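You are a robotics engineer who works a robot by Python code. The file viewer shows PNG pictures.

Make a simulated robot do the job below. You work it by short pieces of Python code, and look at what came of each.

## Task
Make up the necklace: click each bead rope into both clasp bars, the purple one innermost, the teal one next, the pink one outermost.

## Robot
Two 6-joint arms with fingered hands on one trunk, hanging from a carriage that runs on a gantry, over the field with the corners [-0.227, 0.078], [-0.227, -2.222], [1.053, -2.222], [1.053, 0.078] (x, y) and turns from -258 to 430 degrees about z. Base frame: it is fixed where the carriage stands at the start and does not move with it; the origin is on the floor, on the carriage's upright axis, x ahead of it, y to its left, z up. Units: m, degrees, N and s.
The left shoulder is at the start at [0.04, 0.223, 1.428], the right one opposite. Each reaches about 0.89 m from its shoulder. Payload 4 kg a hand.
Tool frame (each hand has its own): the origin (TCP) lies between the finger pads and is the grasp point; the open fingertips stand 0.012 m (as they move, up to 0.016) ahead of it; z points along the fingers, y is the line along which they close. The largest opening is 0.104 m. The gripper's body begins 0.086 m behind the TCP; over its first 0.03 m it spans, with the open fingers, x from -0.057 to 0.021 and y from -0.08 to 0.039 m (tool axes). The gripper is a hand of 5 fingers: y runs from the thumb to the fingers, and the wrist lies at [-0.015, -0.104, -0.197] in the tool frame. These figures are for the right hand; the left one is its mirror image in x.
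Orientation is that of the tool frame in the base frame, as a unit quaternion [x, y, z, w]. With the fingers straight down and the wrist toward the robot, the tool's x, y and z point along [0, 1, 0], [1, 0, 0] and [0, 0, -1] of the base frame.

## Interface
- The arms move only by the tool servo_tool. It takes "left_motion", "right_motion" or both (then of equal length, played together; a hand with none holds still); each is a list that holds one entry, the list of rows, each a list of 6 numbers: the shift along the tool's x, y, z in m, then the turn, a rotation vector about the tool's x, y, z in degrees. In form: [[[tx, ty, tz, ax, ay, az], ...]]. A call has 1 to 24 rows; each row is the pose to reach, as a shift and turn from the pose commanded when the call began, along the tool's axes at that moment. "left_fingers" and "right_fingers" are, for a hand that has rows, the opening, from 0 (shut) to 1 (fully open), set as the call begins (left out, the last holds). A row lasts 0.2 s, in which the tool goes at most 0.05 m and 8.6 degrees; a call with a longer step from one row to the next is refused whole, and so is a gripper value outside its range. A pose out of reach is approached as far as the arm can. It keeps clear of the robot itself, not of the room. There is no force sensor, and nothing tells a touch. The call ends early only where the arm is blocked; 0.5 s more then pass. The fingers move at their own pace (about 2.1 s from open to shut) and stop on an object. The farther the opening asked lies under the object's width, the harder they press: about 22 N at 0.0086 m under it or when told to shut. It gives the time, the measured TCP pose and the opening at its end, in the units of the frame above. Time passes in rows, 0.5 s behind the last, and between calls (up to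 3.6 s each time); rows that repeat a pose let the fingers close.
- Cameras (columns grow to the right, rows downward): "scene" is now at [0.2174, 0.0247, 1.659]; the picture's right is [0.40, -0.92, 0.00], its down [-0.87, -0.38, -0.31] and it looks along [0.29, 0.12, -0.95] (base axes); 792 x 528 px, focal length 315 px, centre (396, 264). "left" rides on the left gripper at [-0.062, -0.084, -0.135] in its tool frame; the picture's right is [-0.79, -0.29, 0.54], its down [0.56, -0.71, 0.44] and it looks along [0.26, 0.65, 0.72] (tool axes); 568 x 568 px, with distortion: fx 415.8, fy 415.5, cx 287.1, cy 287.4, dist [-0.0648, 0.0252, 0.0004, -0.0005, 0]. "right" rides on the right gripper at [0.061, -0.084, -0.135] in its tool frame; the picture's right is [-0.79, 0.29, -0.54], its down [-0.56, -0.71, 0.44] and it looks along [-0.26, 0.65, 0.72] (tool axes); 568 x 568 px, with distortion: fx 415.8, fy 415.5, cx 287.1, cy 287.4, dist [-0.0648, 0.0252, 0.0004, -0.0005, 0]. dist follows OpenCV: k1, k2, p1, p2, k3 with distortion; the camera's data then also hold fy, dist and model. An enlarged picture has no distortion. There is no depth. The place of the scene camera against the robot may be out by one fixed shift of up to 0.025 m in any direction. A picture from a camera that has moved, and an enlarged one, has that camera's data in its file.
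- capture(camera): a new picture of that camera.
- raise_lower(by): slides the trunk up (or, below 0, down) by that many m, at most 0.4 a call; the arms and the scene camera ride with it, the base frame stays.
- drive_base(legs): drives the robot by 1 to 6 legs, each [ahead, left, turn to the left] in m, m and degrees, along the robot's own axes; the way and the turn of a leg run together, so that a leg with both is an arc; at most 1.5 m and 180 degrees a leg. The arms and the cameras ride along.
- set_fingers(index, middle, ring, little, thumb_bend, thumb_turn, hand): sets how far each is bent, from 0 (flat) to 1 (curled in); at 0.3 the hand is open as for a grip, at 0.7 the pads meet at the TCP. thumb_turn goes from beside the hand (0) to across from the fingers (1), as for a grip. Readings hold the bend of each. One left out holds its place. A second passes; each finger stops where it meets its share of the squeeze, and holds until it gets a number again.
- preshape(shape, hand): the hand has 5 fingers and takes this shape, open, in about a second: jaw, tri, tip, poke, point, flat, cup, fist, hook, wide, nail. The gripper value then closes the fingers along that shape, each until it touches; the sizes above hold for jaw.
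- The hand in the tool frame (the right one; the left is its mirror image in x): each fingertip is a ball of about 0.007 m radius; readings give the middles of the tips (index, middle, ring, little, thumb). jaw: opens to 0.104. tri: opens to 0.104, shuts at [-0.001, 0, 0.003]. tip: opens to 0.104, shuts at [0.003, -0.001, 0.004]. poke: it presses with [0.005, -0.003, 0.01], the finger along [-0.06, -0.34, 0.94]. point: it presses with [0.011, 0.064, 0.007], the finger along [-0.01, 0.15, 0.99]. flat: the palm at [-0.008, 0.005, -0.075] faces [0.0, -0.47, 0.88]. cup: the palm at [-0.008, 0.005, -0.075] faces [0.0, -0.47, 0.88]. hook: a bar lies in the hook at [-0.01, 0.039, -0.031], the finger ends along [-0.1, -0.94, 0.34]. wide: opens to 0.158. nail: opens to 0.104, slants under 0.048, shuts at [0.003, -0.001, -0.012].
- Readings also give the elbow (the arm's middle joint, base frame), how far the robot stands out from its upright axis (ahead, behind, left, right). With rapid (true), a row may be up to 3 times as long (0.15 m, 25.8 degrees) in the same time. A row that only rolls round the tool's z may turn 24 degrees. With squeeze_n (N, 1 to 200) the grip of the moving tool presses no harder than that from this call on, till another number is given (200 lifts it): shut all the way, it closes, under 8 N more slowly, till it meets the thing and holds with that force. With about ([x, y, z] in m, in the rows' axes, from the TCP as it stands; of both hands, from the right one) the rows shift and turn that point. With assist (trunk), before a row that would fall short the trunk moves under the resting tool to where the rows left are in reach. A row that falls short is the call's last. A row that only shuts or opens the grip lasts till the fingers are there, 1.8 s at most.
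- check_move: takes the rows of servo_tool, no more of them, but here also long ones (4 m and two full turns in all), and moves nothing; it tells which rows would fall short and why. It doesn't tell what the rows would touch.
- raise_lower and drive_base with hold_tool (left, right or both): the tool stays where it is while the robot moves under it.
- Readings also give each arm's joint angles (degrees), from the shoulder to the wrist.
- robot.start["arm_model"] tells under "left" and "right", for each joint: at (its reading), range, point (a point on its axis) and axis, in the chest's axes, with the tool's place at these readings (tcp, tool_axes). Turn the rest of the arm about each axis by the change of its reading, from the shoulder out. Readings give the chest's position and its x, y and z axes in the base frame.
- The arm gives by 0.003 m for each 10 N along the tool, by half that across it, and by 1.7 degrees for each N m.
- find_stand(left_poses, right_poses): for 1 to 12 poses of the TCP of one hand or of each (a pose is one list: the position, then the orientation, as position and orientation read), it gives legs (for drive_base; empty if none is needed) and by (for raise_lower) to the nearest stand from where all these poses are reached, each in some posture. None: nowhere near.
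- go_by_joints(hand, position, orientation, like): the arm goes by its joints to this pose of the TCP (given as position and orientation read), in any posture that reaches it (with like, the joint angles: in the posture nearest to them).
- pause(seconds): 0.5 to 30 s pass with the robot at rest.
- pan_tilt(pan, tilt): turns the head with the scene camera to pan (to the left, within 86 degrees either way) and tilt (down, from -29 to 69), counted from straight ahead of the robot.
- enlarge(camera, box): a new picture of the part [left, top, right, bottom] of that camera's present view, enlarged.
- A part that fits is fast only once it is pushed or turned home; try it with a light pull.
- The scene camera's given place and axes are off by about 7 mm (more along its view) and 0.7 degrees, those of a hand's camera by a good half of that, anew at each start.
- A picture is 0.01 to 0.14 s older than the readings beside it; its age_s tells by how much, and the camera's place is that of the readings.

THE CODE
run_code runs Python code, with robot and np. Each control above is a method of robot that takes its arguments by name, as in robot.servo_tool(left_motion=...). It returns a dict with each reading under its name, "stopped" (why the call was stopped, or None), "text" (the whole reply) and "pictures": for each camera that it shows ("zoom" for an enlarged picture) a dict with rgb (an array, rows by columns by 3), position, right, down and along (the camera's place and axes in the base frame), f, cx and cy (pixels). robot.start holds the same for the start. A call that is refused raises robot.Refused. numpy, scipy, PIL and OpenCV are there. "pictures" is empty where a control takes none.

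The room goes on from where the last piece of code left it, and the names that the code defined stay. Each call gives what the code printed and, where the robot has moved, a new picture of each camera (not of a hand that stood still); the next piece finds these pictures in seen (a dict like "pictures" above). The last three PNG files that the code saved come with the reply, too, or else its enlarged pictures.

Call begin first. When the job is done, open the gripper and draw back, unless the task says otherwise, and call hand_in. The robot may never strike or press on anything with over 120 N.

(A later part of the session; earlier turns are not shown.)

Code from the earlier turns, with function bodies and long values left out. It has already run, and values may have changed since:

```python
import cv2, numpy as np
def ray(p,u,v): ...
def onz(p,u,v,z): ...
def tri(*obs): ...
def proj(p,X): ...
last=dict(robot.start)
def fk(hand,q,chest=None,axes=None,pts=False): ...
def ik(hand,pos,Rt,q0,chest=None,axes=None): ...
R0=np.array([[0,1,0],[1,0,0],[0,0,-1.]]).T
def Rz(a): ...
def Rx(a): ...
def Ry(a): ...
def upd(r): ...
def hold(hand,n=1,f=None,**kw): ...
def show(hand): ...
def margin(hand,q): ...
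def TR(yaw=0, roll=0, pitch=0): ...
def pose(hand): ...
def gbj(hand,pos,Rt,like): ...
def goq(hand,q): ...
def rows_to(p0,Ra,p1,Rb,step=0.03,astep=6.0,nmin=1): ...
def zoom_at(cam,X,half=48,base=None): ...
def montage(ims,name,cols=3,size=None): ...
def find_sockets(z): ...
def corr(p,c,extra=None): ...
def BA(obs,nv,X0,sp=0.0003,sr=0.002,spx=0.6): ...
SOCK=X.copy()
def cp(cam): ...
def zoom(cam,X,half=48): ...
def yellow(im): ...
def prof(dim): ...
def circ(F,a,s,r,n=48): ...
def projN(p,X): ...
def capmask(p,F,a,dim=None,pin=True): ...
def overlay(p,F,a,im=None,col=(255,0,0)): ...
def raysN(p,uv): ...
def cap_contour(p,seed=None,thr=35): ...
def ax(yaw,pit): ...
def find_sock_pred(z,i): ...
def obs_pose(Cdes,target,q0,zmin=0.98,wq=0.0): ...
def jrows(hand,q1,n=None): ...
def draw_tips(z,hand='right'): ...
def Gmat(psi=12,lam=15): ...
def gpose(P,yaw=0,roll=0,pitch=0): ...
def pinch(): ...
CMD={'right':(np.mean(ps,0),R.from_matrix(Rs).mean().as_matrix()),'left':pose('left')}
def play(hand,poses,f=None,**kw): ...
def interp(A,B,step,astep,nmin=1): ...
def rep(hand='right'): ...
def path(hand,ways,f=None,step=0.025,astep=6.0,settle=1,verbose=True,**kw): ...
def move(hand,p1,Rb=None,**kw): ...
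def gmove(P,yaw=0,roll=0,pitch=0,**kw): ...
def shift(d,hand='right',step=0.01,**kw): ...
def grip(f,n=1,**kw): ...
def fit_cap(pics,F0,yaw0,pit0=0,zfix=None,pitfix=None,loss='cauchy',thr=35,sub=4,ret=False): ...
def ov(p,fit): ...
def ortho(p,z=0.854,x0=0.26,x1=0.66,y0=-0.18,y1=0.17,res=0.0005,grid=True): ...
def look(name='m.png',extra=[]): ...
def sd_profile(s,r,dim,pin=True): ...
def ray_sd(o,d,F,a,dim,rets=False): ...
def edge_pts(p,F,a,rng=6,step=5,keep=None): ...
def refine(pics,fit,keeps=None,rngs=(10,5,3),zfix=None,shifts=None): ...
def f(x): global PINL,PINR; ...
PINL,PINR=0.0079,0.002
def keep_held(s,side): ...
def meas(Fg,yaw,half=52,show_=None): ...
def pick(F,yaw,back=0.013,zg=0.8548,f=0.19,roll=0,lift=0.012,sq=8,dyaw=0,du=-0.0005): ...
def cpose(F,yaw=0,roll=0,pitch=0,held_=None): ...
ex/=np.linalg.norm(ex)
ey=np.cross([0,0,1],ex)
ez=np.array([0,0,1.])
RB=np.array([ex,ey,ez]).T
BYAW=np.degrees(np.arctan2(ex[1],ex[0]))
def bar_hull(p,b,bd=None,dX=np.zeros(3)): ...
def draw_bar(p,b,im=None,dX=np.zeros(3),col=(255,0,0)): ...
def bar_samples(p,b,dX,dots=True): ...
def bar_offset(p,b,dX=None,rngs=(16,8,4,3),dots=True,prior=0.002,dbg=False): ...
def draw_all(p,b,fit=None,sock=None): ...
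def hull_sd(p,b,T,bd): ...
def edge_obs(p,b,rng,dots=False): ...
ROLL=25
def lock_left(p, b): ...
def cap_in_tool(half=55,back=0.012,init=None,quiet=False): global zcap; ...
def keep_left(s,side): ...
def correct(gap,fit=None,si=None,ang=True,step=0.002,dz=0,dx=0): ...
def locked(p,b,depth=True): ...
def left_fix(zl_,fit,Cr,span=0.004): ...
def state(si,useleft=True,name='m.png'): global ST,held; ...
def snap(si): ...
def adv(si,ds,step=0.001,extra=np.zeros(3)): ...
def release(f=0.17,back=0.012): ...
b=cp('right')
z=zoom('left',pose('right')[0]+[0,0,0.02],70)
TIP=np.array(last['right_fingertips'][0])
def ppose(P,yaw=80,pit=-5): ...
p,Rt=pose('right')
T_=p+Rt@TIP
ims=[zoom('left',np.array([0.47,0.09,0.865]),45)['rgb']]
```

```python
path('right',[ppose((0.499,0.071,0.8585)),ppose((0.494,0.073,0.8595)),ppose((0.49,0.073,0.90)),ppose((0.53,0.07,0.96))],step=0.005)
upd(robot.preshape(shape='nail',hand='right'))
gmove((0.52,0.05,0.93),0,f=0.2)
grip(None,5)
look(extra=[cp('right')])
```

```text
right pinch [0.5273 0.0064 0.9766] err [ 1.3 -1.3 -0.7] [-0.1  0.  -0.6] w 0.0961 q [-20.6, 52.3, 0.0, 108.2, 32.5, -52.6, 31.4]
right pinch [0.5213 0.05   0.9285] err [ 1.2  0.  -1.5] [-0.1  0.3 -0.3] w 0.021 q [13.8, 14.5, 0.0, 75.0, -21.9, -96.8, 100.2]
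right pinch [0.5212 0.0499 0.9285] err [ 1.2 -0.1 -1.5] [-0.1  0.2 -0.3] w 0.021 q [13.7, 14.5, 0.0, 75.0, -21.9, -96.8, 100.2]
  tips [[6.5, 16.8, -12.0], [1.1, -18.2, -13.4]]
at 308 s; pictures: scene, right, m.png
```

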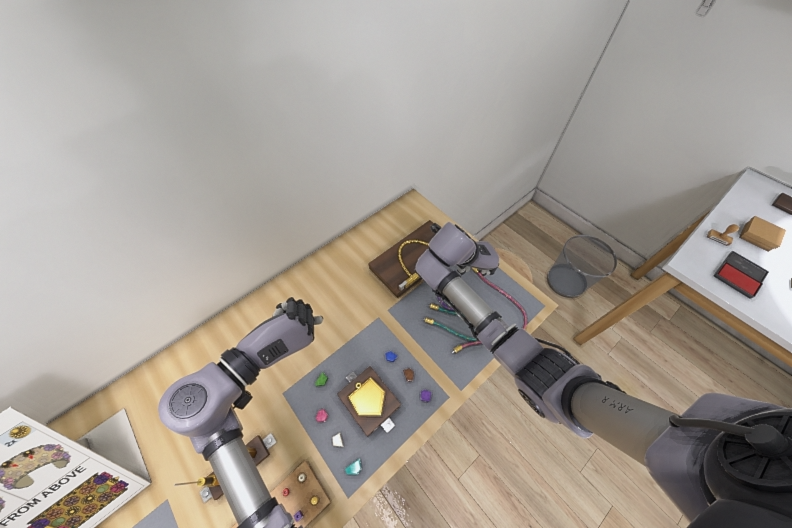

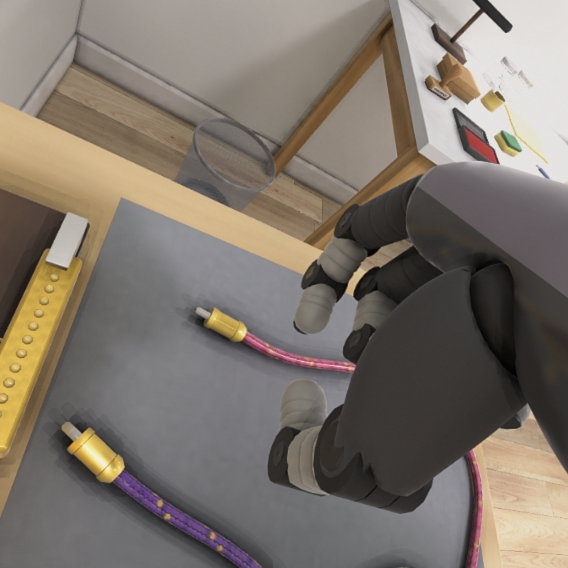

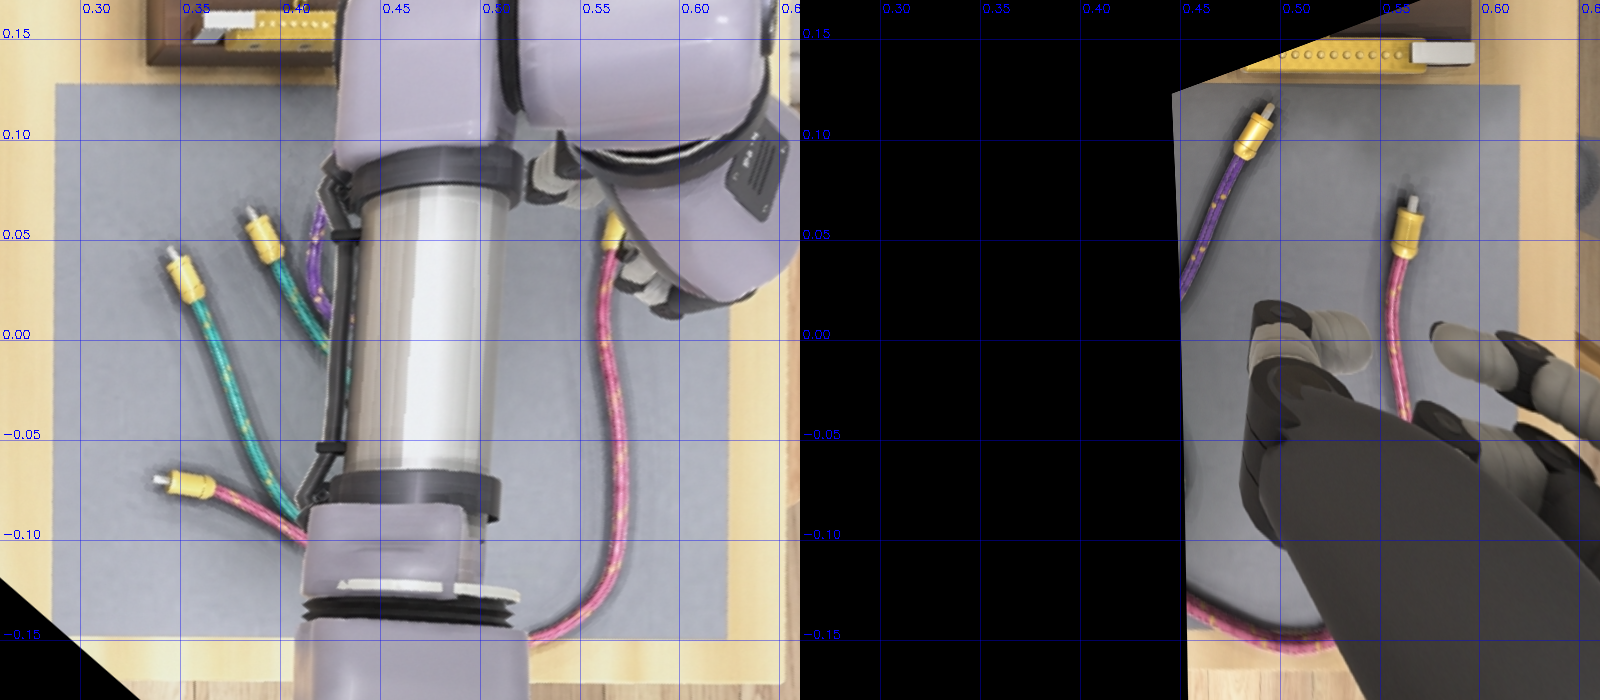

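```python
gmove((0.487,0.078,0.915),-10)
ims=[];puR=meas((0.491,0.111),-25,show_=ims)
yw=puR[1]+7;a=ax(np.radians(puR[1]),0);Pg=puR[0]-a*0.0142
print(ik('right',*gpose(Pg,yw),last['right_joint angles']))
gmove(Pg+[0,0,0.045],yw,f=0.19,step=0.01)
gmove(Pg+[0,0,0.02],yw,step=0.005)
ims+=[zoom('left',np.array([0.45,0.115,0.89]),45)['rgb'],cp('right')['rgb']]
montage(ims,'m.png',3)
```

```text
right pinch [0.4874 0.0771 0.9145] err [ 0.4 -0.9 -0.5] [-0.3 -0.  -0.6] w 0.0211 q [22.2, 9.1, 0.0, 61.8, -25.9, -98.6, 110.9]
cap (array([0.4917, 0.1109, 0.8563]), -31.658017293302773, -0.6622757253371229, 0.27)
(array([ 39.6,   7.5,   0. ,  21.9, -24.1, -84.7, 131.6]), 0.0)
right pinch [0.4844 0.0986 0.9011] err [ 0.1 -0.2 -0.2] [-0.2  0.3 -0.6] w 0.0211 q [33.6, 8.4, 0.0, 41.7, -22.8, -97.9, 126.1]
right pinch [0.4844 0.0992 0.8752] err [ 0.2  0.4 -1.1] [-0.3  0.1 -0.4] w 0.0211 q [36.4, 8.0, 0.0, 31.9, -23.2, -91.4, 128.9]
at 312 s; pictures: scene, right, m.png
```

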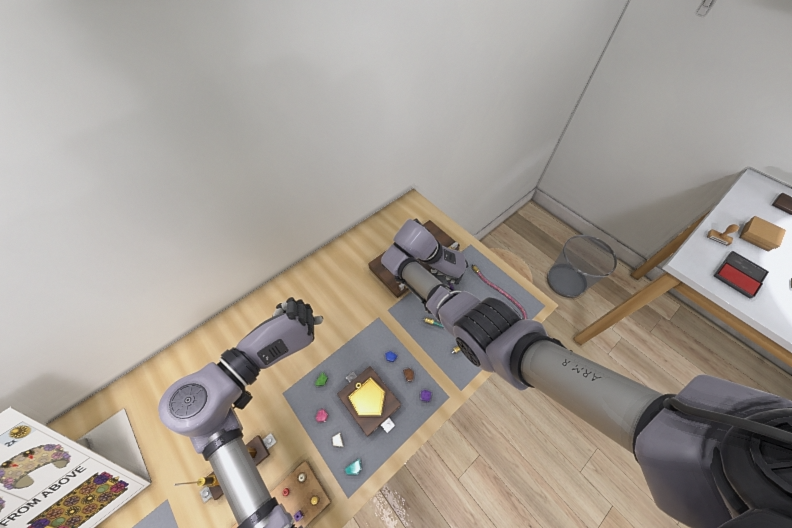

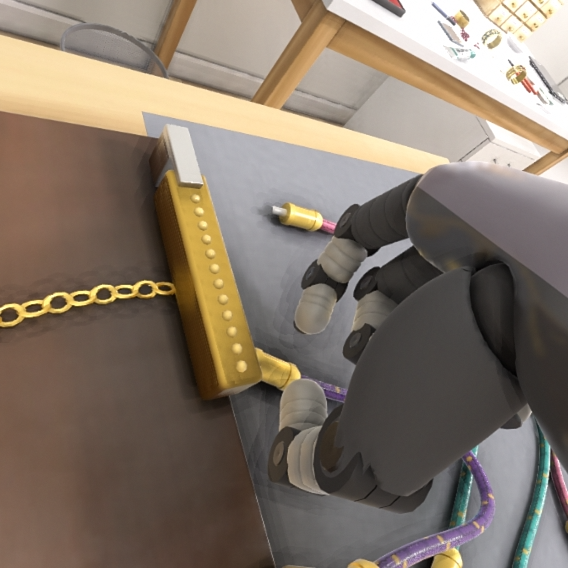

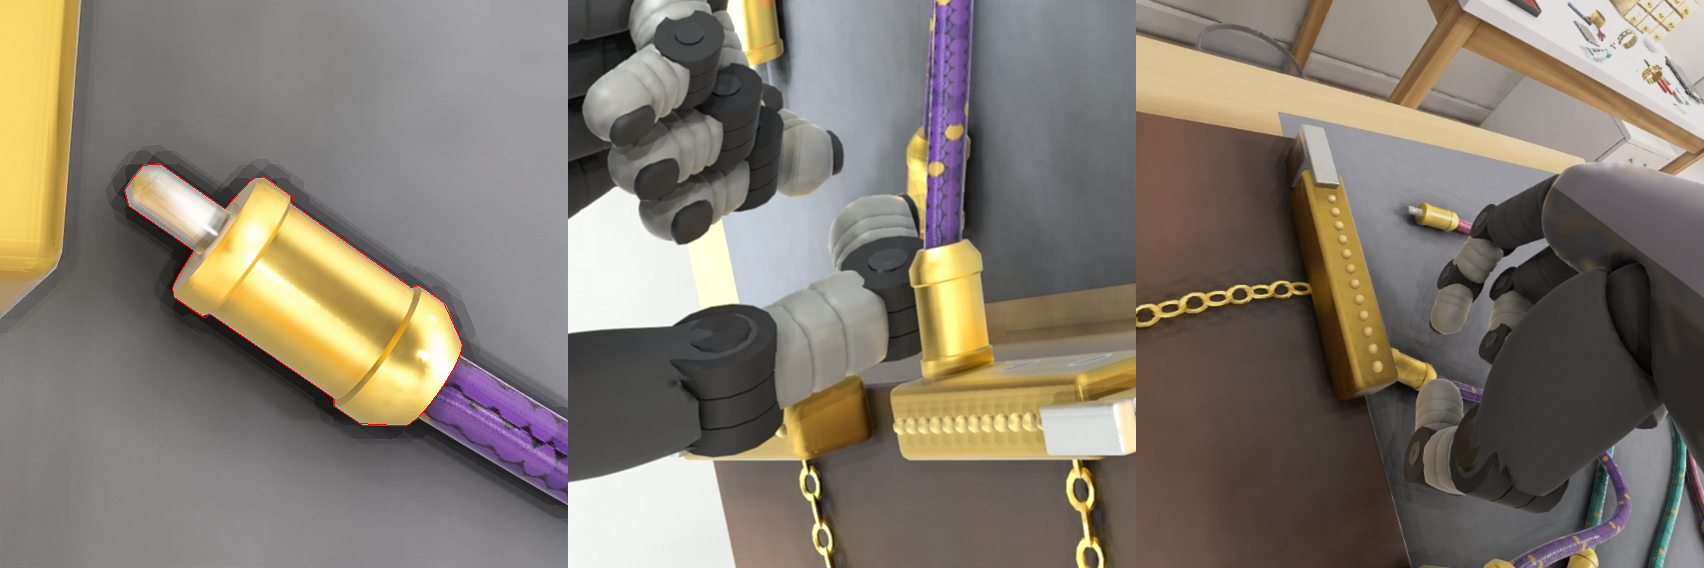

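```python
yw=puR[1]+11;Pg=puR[0]-a*0.0135+np.cross(a,[0,0,1])*0.0005;Pg[2]=0.8548
gmove(Pg+[0,0,0.02],yw,0,5,step=0.005,astep=2)
gmove(Pg+[0,0,0.008],yw,0,5,step=0.004)
ims=[zoom('left',np.array([0.45,0.115,0.88]),40)['rgb'],zoom('right',pinch(),110)['rgb']]
gmove(Pg,yw,0,5,step=0.003,settle=2)
ims+=[zoom('left',np.array([0.45,0.115,0.88]),40)['rgb'],zoom('right',pinch(),110)['rgb']]
montage(ims,'m.png',2)
```

```text
right pinch [0.4862 0.0991 0.8742] err [ 1.1 -0.1 -0.6] [ 0.   0.3 -0.6] w 0.0211 q [29.7, 7.8, 0.0, 42.9, -25.0, -89.6, 127.6]
right pinch [0.4862 0.1004 0.8618] err [ 1.1  1.2 -1. ] [ 0.   0.3 -0.6] w 0.0211 q [31.0, 7.6, 0.0, 38.5, -25.3, -86.8, 129.0]
right pinch [0.4863 0.0992 0.8558] err [1.2 0.1 1. ] [ 0.1  0.2 -0.7] w 0.0198 q [31.6, 7.6, 0.0, 36.1, -25.5, -85.1, 129.8]
at 315 s; pictures: scene, right, m.png
```

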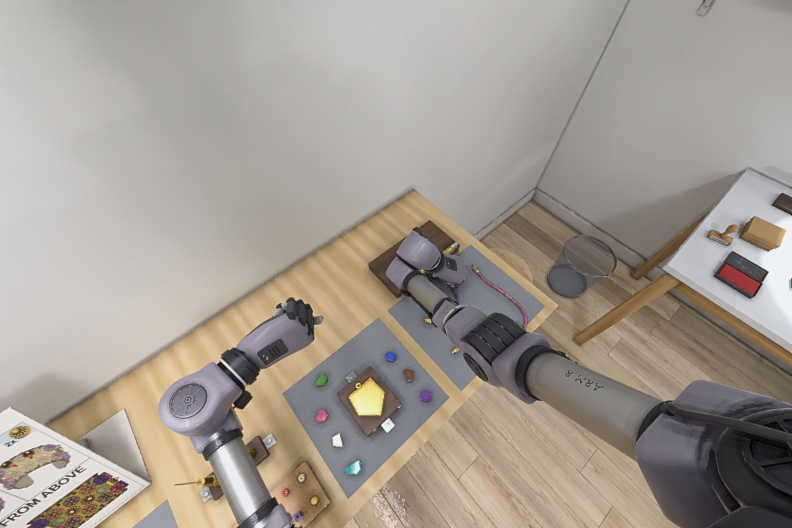

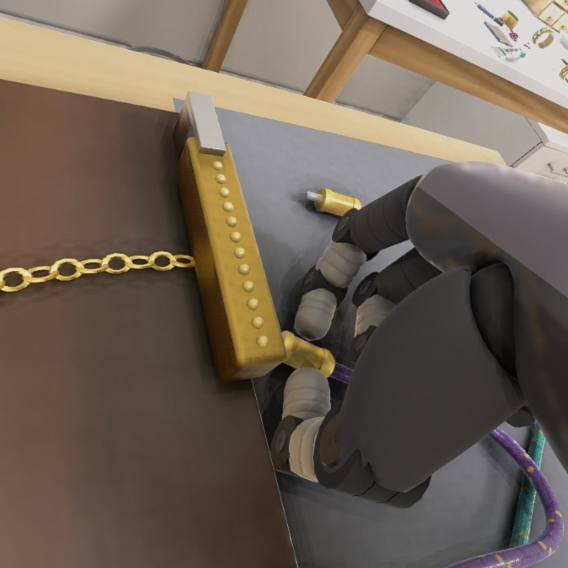

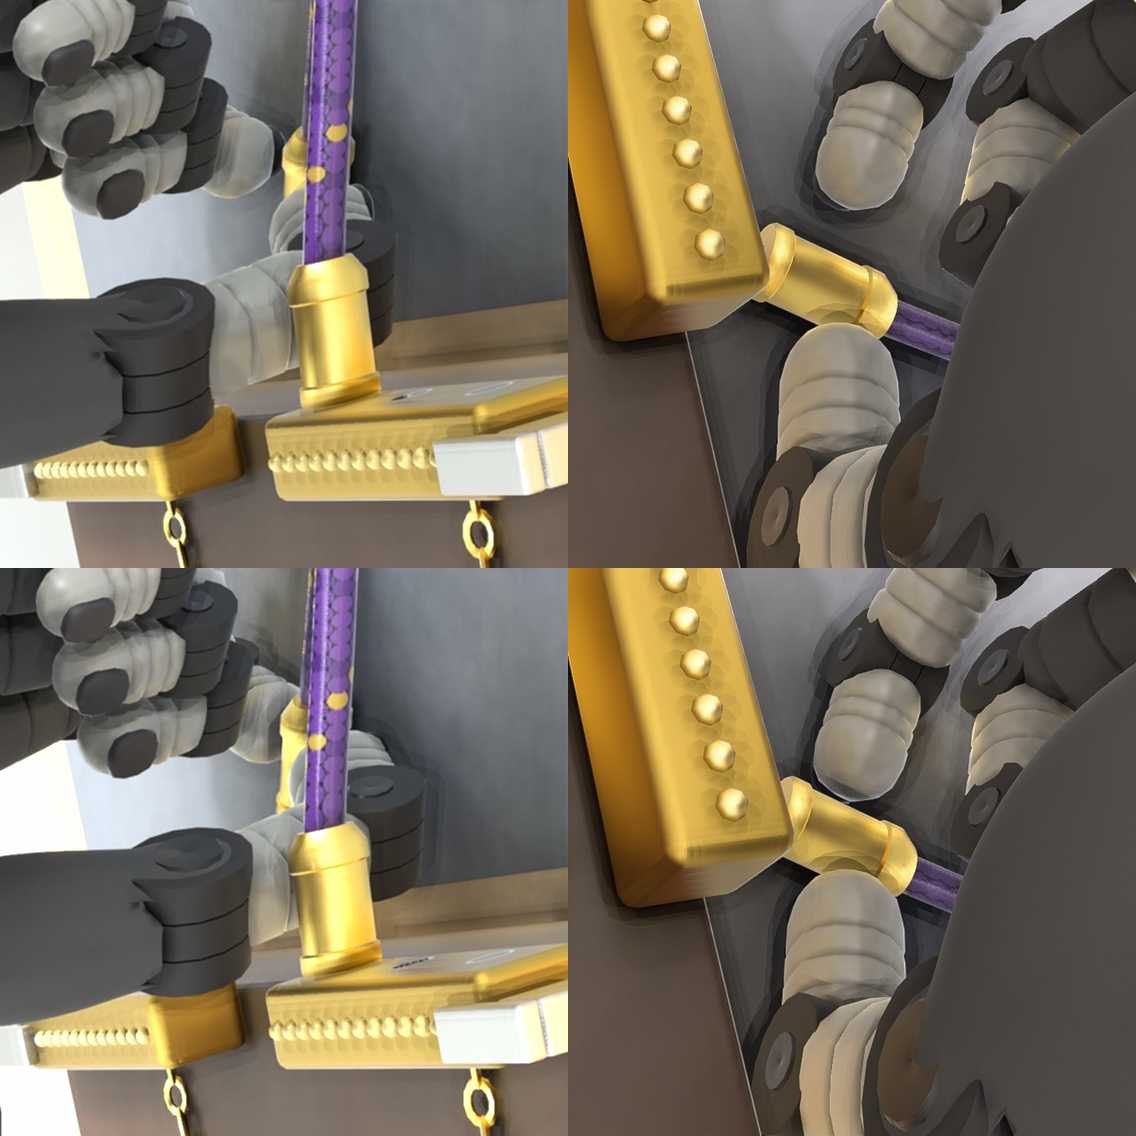

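```python
play('right',[CMD['right']],0.0,squeeze_n=5);grip(None,7)
ims=[zoom('right',pinch(),70)['rgb']]
shift((0,-0.002,0.008),step=0.004)
gmove((0.495,0.075,0.866),-8,0,3,step=0.006,astep=3)
grip(0.0,5,squeeze_n=12)
im,fit,held=cap_in_tool();montage(ims+[im],'m.png',2)
```

```text
right pinch [0.4872 0.0991 0.8569] err [2.1 0.  2.1] [ 0.2  0.1 -0.7] w 0.0106 q [31.6, 7.6, 0.0, 36.2, -25.5, -85.2, 129.8]
  tips [[7.3, 11.4, -13.2], [-0.6, -11.4, -14.4]]
right pinch [0.4881 0.0961 0.8622] err [ 3.  -1.  -0.6] [ 0.1  0.2 -0.6] w 0.0084 q [30.0, 7.7, 0.0, 40.2, -25.1, -87.4, 128.7]
right pinch [0.4963 0.0739 0.8671] err [ 1.3 -1.   1.1] [ 0.1  0.3 -0.3] w 0.0081 q [20.6, 9.3, 0.0, 55.0, -25.8, -87.0, 115.0]
right pinch [0.4963 0.0743 0.8671] err [ 1.3 -0.6  1.1] [ 0.2  0.2 -0.5] w 0.0067 q [20.6, 9.3, 0.0, 54.9, -25.8, -87.0, 115.1]
  tips [[6.7, 8.7, -13.1], [0.3, -10.1, -12.9]]
cap in grasp (a,u,down) [12.62  0.51  4.75] yaw -2.1 pitch up -4.3 res 0.24 106 world [0.4987 0.087  0.863 ] [-10.6  -1.2]
at 321 s; pictures: scene, right, m.png
```

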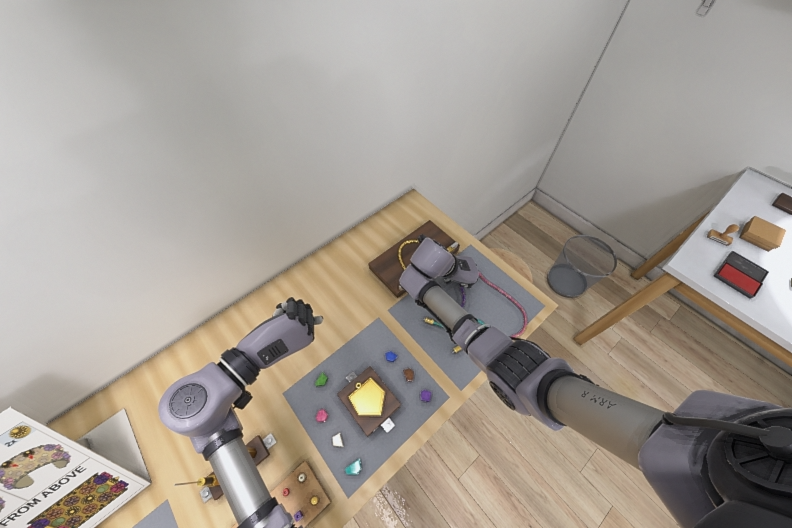

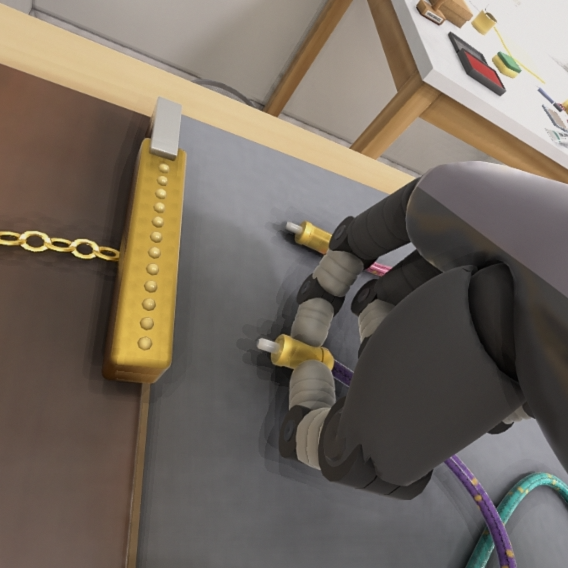

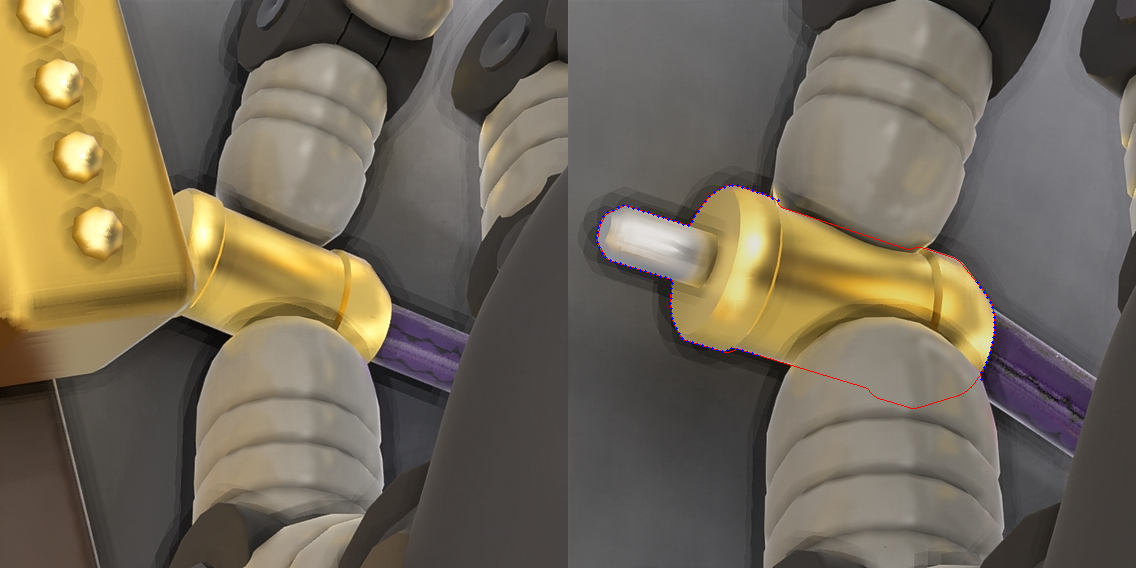

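```python
gmove((0.494,0.085,0.862),-8,0,0,step=0.004,astep=2)
grip(0.0,3,squeeze_n=3)
gmove((0.494,0.085,0.8545),-8,0,0,step=0.002,settle=3)
grip(0.135,5)
ims=[zoom('right',pinch(),70)['rgb']]
play('right',[CMD['right']],0.0,squeeze_n=5);grip(None,7)
ims.append(zoom('right',pinch(),70)['rgb'])
shift((0,0,0.012),step=0.004)
grip(0.0,5,squeeze_n=12)
im,fit,held=cap_in_tool();montage(ims+[im],'m.png',3)
```

```text
right pinch [0.4954 0.0843 0.8626] err [ 1.4 -0.7  0.6] [-0.1  0.2  0. ] w 0.0067 q [25.3, 8.8, 0.0, 46.9, -26.6, -86.3, 114.1]
right pinch [0.4943 0.0842 0.863 ] err [ 0.3 -0.8  1. ] [0.  0.2 0. ] w 0.0071 q [25.2, 8.8, 0.0, 47.1, -26.6, -86.3, 114.1]
  tips [[7.2, 8.7, -11.6], [0.6, -11.1, -13.3]]
right pinch [0.4961 0.086  0.8591] err [2.1 1.  4.6] [ 0.2 -0.  -0.1] w 0.0084 q [25.9, 8.7, 0.0, 45.1, -26.9, -85.1, 114.8]
right pinch [0.4961 0.0854 0.8544] err [ 2.1  0.4 -0.1] [ 0.   0.2 -0.1] w 0.0135 q [25.9, 8.7, 0.0, 44.8, -26.9, -84.8, 114.9]
  tips [[7.4, 11.7, -13.4], [1.1, -13.3, -14.4]]
right pinch [0.496  0.0858 0.8542] err [ 2.   0.8 -0.3] [ 0.2  0.1 -0.1] w 0.0109 q [26.0, 8.6, 0.0, 44.6, -27.0, -84.8, 115.0]
  tips [[6.2, 11.6, -13.3], [1.4, -12.4, -14.3]]
right pinch [0.4951 0.0852 0.8652] err [ 1.1  0.2 -1.3] [ 0.   0.2 -0.1] w 0.0098 q [25.0, 8.8, 0.0, 48.2, -26.6, -87.1, 113.8]
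right pinch [0.4953 0.0853 0.8653] err [ 1.3  0.3 -1.2] [ 0.1  0.1 -0.1] w 0.0075 q [25.0, 8.8, 0.0, 48.1, -26.6, -87.1, 113.8]
  tips [[7.2, 9.2, -12.9], [0.8, -9.6, -14.4]]
cap in grasp (a,u,down) [12.13  1.5   1.04] yaw -8.8 pitch up 0.7 res 0.21 99 world [0.4985 0.0971 0.8643] [-16.9   0.8]
at 335 s; pictures: scene, right, m.png
```

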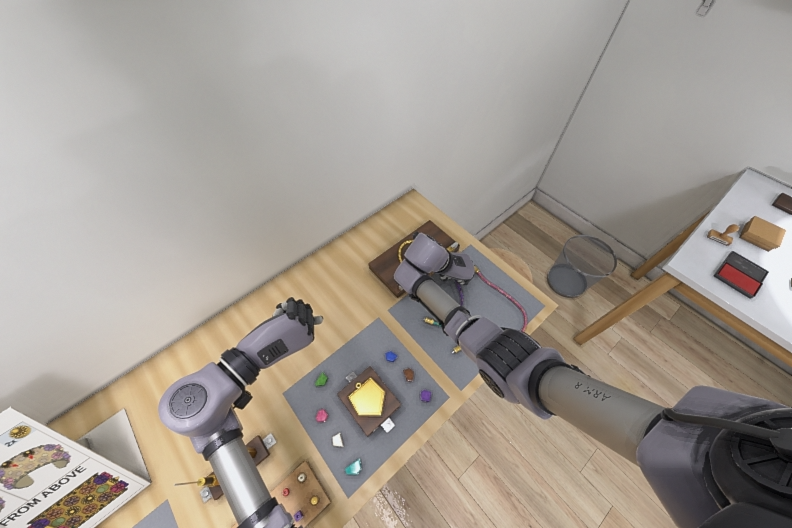

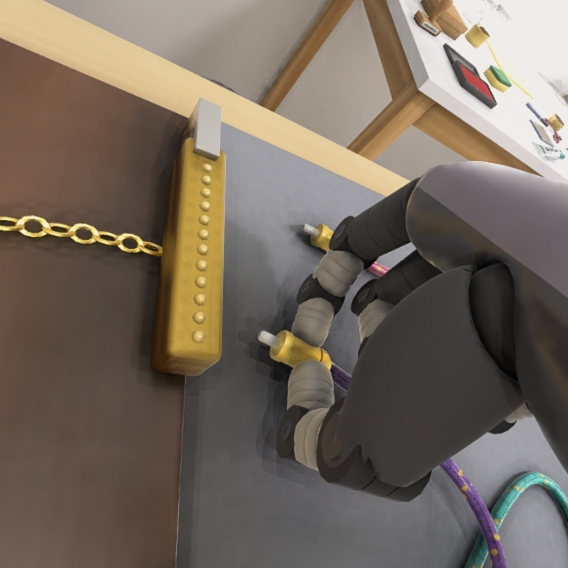

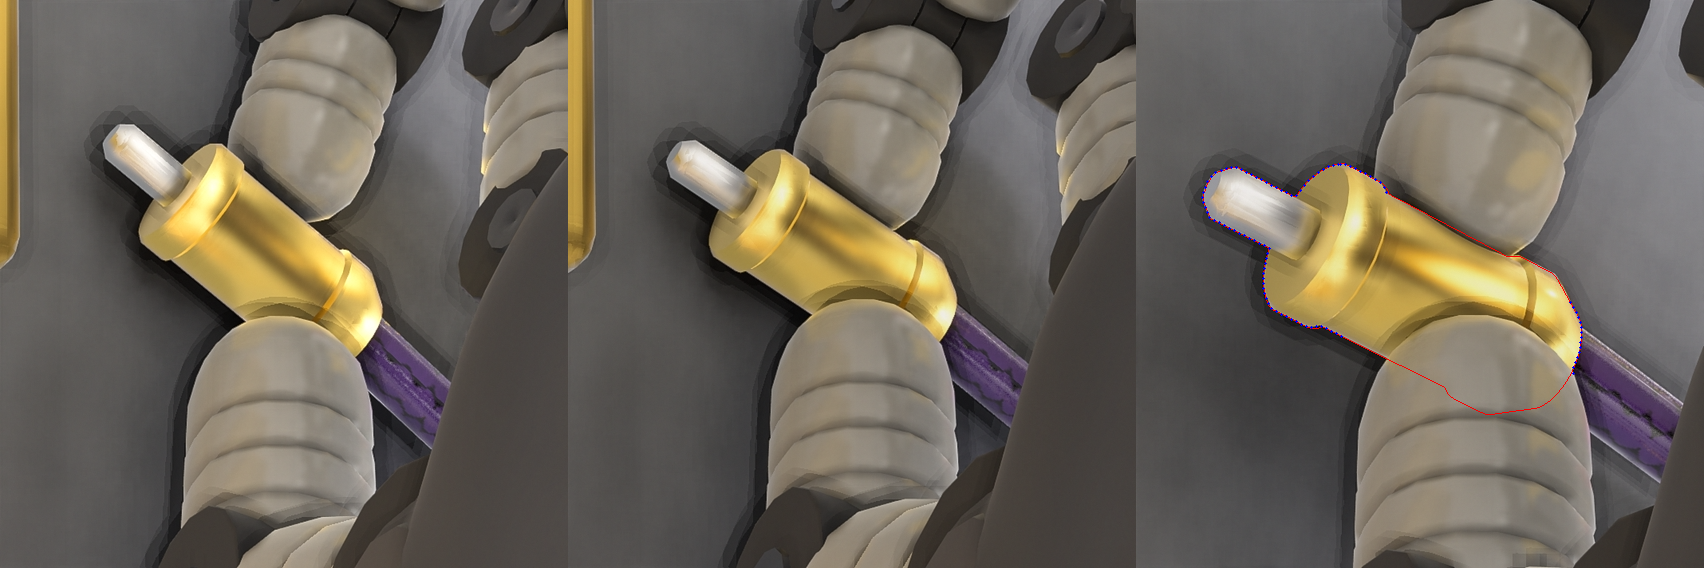

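```python
path('right',[cpose((0.492,0.10,0.882),-8,8),cpose(SOCK[3]-ey*0.022,BYAW,ROLL)],step=0.006,astep=3,settle=5)
fit=state(3)
```

```text
right pinch [0.4916 0.0991 0.8885] err [ 1.7 -0.4 -0.9] [-0.1  0.1 -0.4] w 0.0073 q [22.7, 18.0, 0.0, 62.0, 4.2, -89.3, 88.4]
lock right [-0.19 -0.6  -1.91] 0.55 left [-0.19 -0.6  -0.67] w 0.0073 cam diff [0. 0. 0.]
right only front-socket mm [  1.55 -20.78   0.19] tip [  1.59 -12.89   0.44] yaw,pitch [-0.3  1.8] 0.23
left fix: depth 1.40 mm, pitch +0.0, score 14.7 (next 10.6)
both       front-socket mm [  1.71 -21.33  -1.09] tip [  1.76 -13.43  -0.84] yaw,pitch [-0.3  1.8] 0.23
at 338 s; pictures: scene, right, m.png
```

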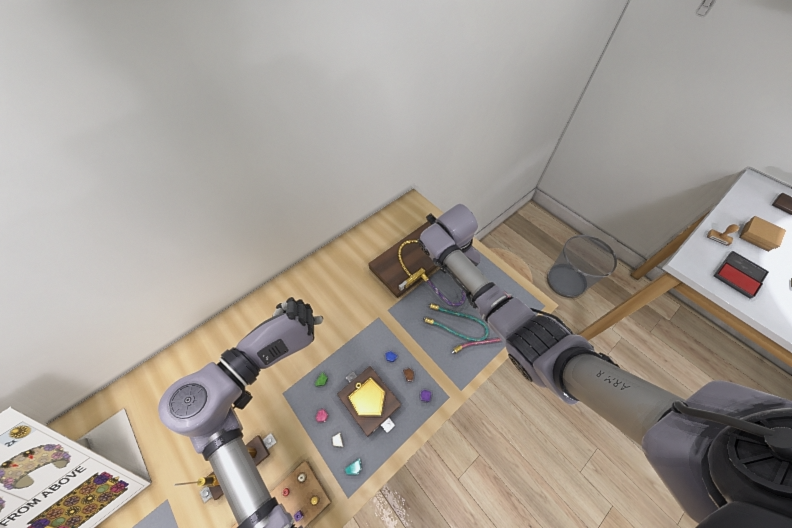

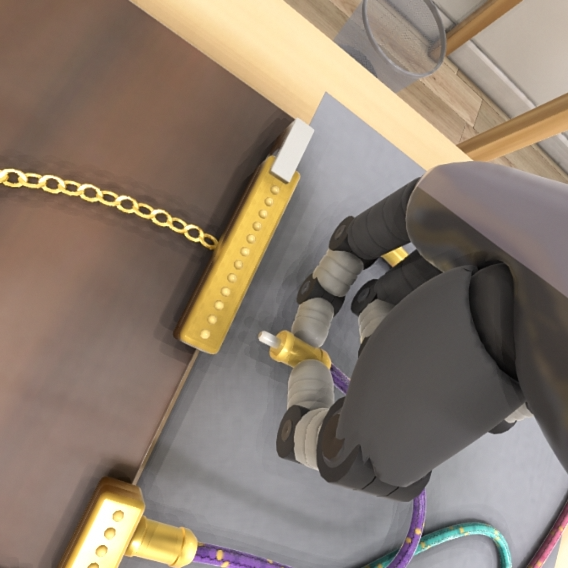

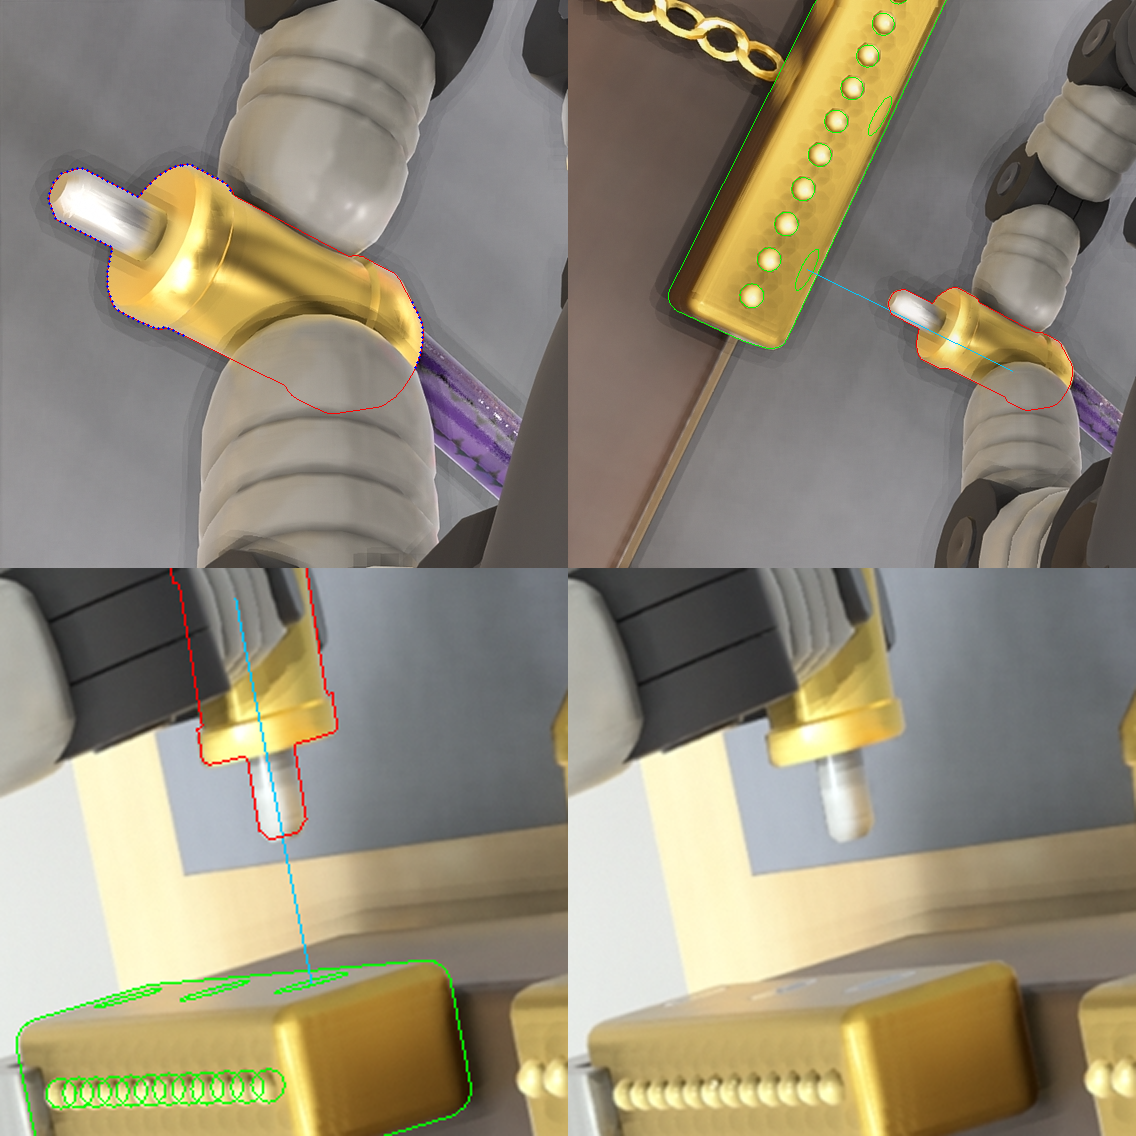

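```python
grip(0.0,4,squeeze_n=15)
correct(0.0045)
fit=state(3)
def ok_(tol=0.00045,at=2.5):
    fit=ST['fit'];a=ax(*np.radians(fit[1:3]));e=(fit[0]+a*PINL-SOCK[ST['si']])@RB
    return abs(e[0])<tol and abs(e[2])<tol and abs(fit[1]-BYAW)<at and abs(fit[2])<at,-e[1]
for k in range(3):
    if ok_()[0]: break
    e=(ST['fit'][0]-SOCK[3])@RB
    if np.abs(e[[0,2]]).max()>0.004: print('odd');break
    correct(0.0035,ang=max(abs(ST['fit'][1]-BYAW),abs(ST['fit'][2]))>2);fit=state(3)
print(ok_())
```

```text
right pinch [0.4914 0.0991 0.8884] err [ 1.5 -0.4 -1. ] [-0.1  0.1 -0.4] w 0.0062 q [22.7, 18.0, 0.0, 62.0, 4.2, -89.3, 88.4]
  tips [[7.4, 9.0, -12.6], [0.8, -9.6, -14.4]]
right pinch [0.4904 0.1079 0.8904] err [ 2.1 -0.8 -0.5] [-0.3  0.1 -0.2] w 0.0062 q [26.6, 17.1, 0.0, 56.7, 2.4, -89.6, 86.9]
lock right [-1.18 -0.54 -2.2 ] 0.4 left [-0.2  -0.51 -0.67] w 0.0062 cam diff [0. 0. 0.]
right only front-socket mm [ -0.36 -11.18   1.52] tip [-0.53 -3.28  1.46] yaw,pitch [ 1.2 -0.5] 0.28
left fix: depth 1.50 mm, pitch +0.0, score 17.2 (next 10.9)
both       front-socket mm [ -0.18 -11.81   0.17] tip [-0.35 -3.91  0.11] yaw,pitch [ 1.2 -0.5] 0.28
(True, np.float64(0.003913264723785746))
at 340 s; pictures: scene, right, m.png
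```

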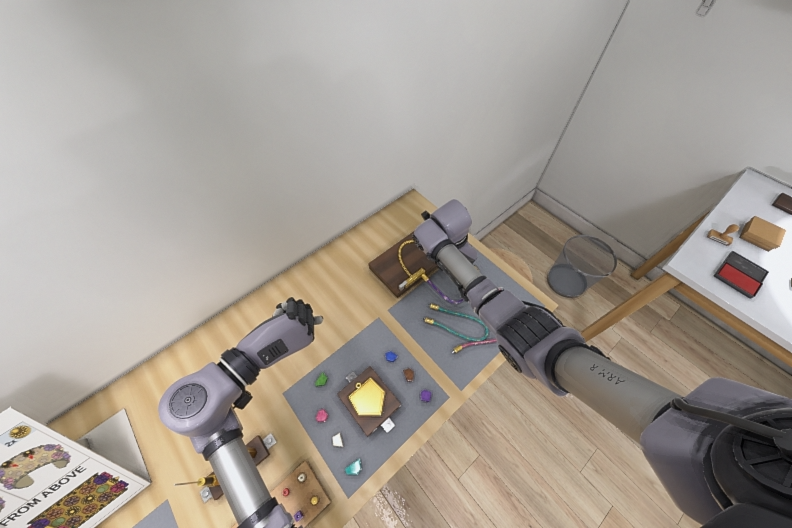

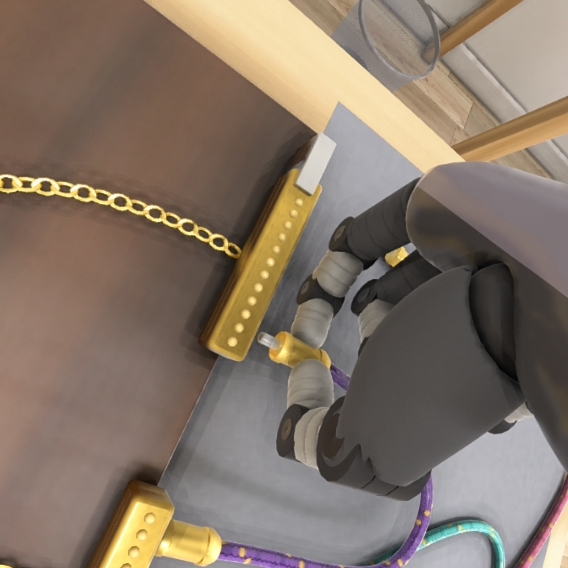

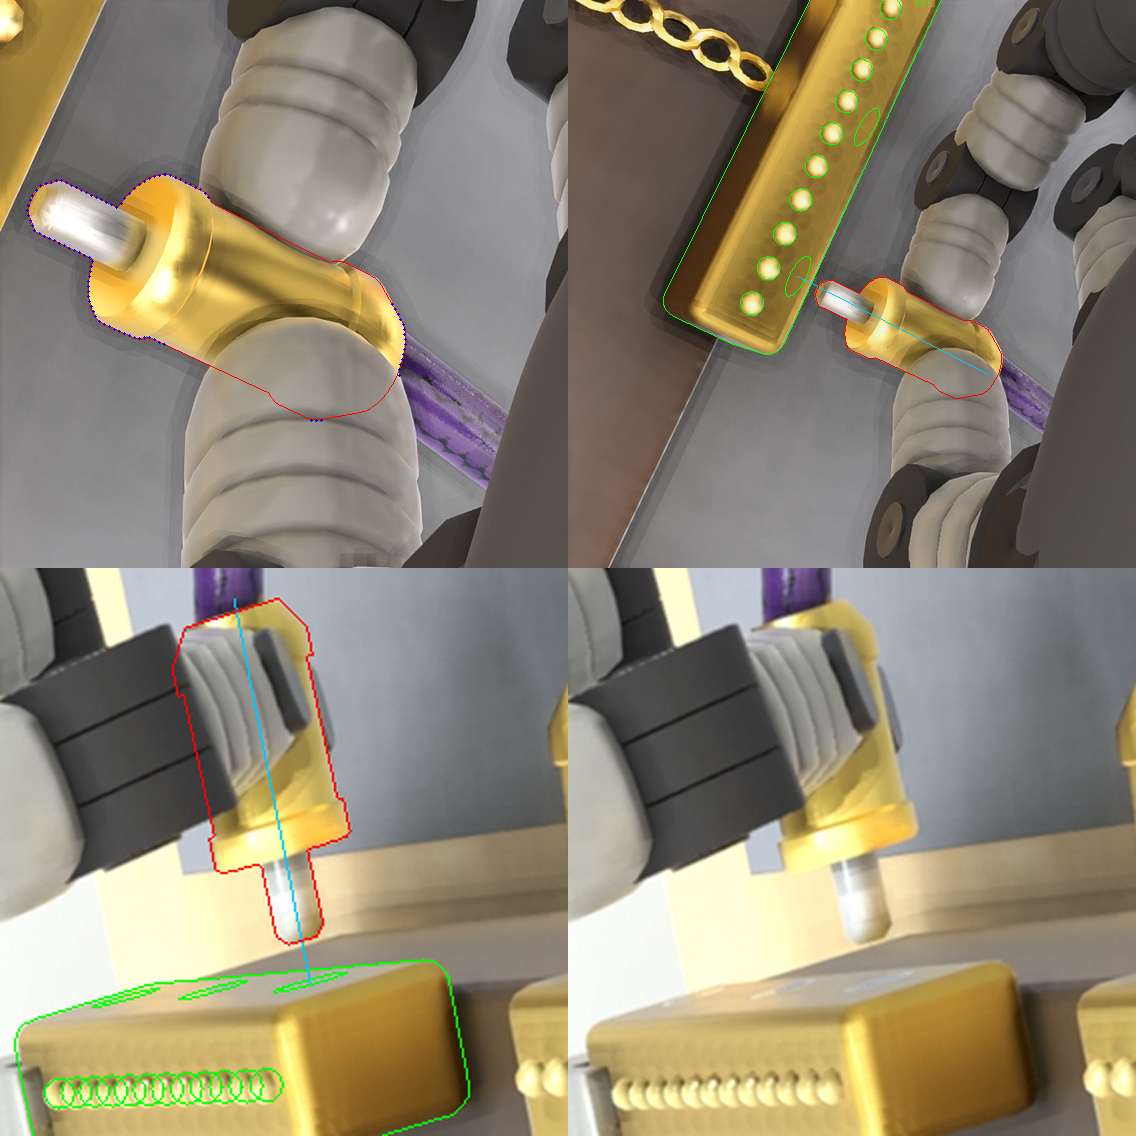

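```python
adv(3,[0.006,0.009,0.002],step=0.0012,extra=ex*0.0003)
```

```text
right pinch [0.491  0.1133 0.8895] err [ 2.4 -1.4 -1.4] [-0.3  0.1 -0.2] w 0.0061 q [28.1, 16.8, 0.0, 54.3, 1.9, -88.6, 86.7]
right pinch [0.492  0.1185 0.889 ] err [ 3.3 -5.2 -1.9] [-0.3 -0.1 -0.5] w 0.005 q [29.8, 16.5, 0.0, 51.4, 1.3, -87.5, 86.5]
right pinch [0.4911 0.1187 0.8881] err [ 2.5 -7.  -2.8] [-0.5 -0.1 -0.3] w 0.005 q [30.1, 16.4, 0.0, 50.8, 1.2, -87.3, 86.5]
at 345 s; pictures: scene, right, m.png
```

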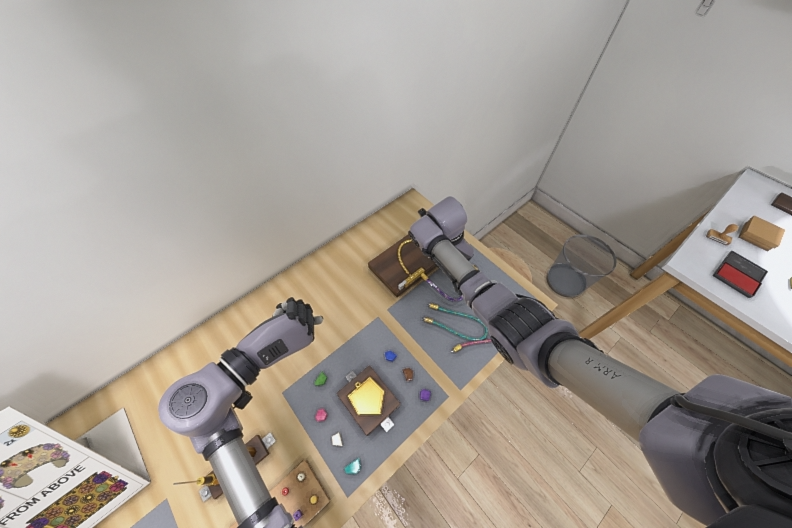

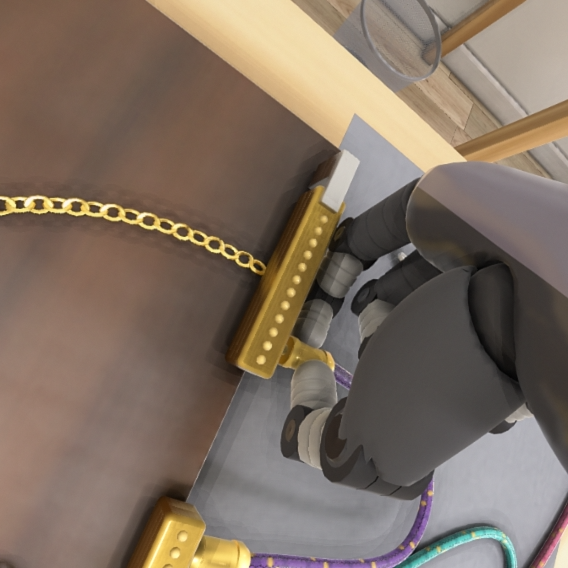

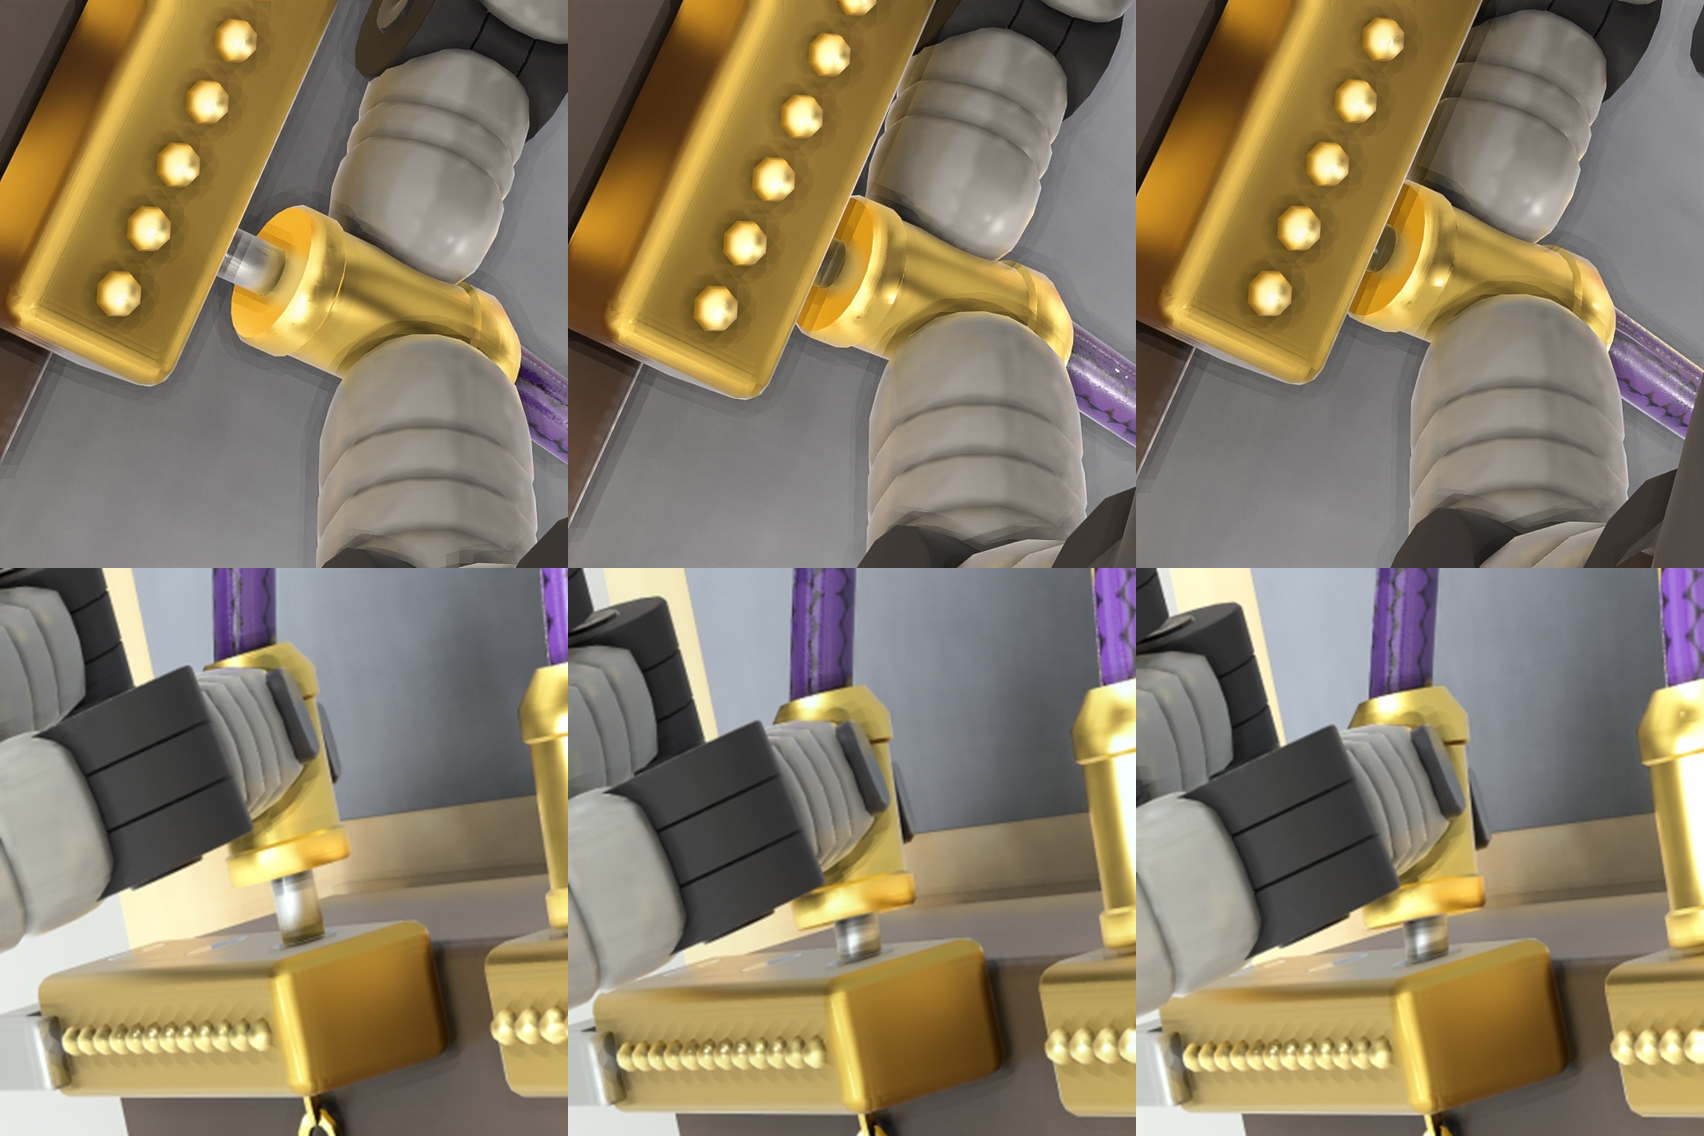

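```python
k0=zoom('right',SOCK[5]-ey*0.005+ez*0.005,70)['rgb']
shift(-ey*0.007,step=0.002,settle=2)
x,y=snap(3)
montage([k0,zoom('right',SOCK[5]-ey*0.005+ez*0.005,70)['rgb'],x,y],'m.png',2)
```

```text
right pinch [0.4901 0.1175 0.8907] err [ 1.5 -1.2 -0.2] [-0.1  0.1 -0.4] w 0.0058 q [29.0, 16.6, 0.0, 53.0, 1.6, -88.1, 86.6]
at 346 s; pictures: scene, m.png
```

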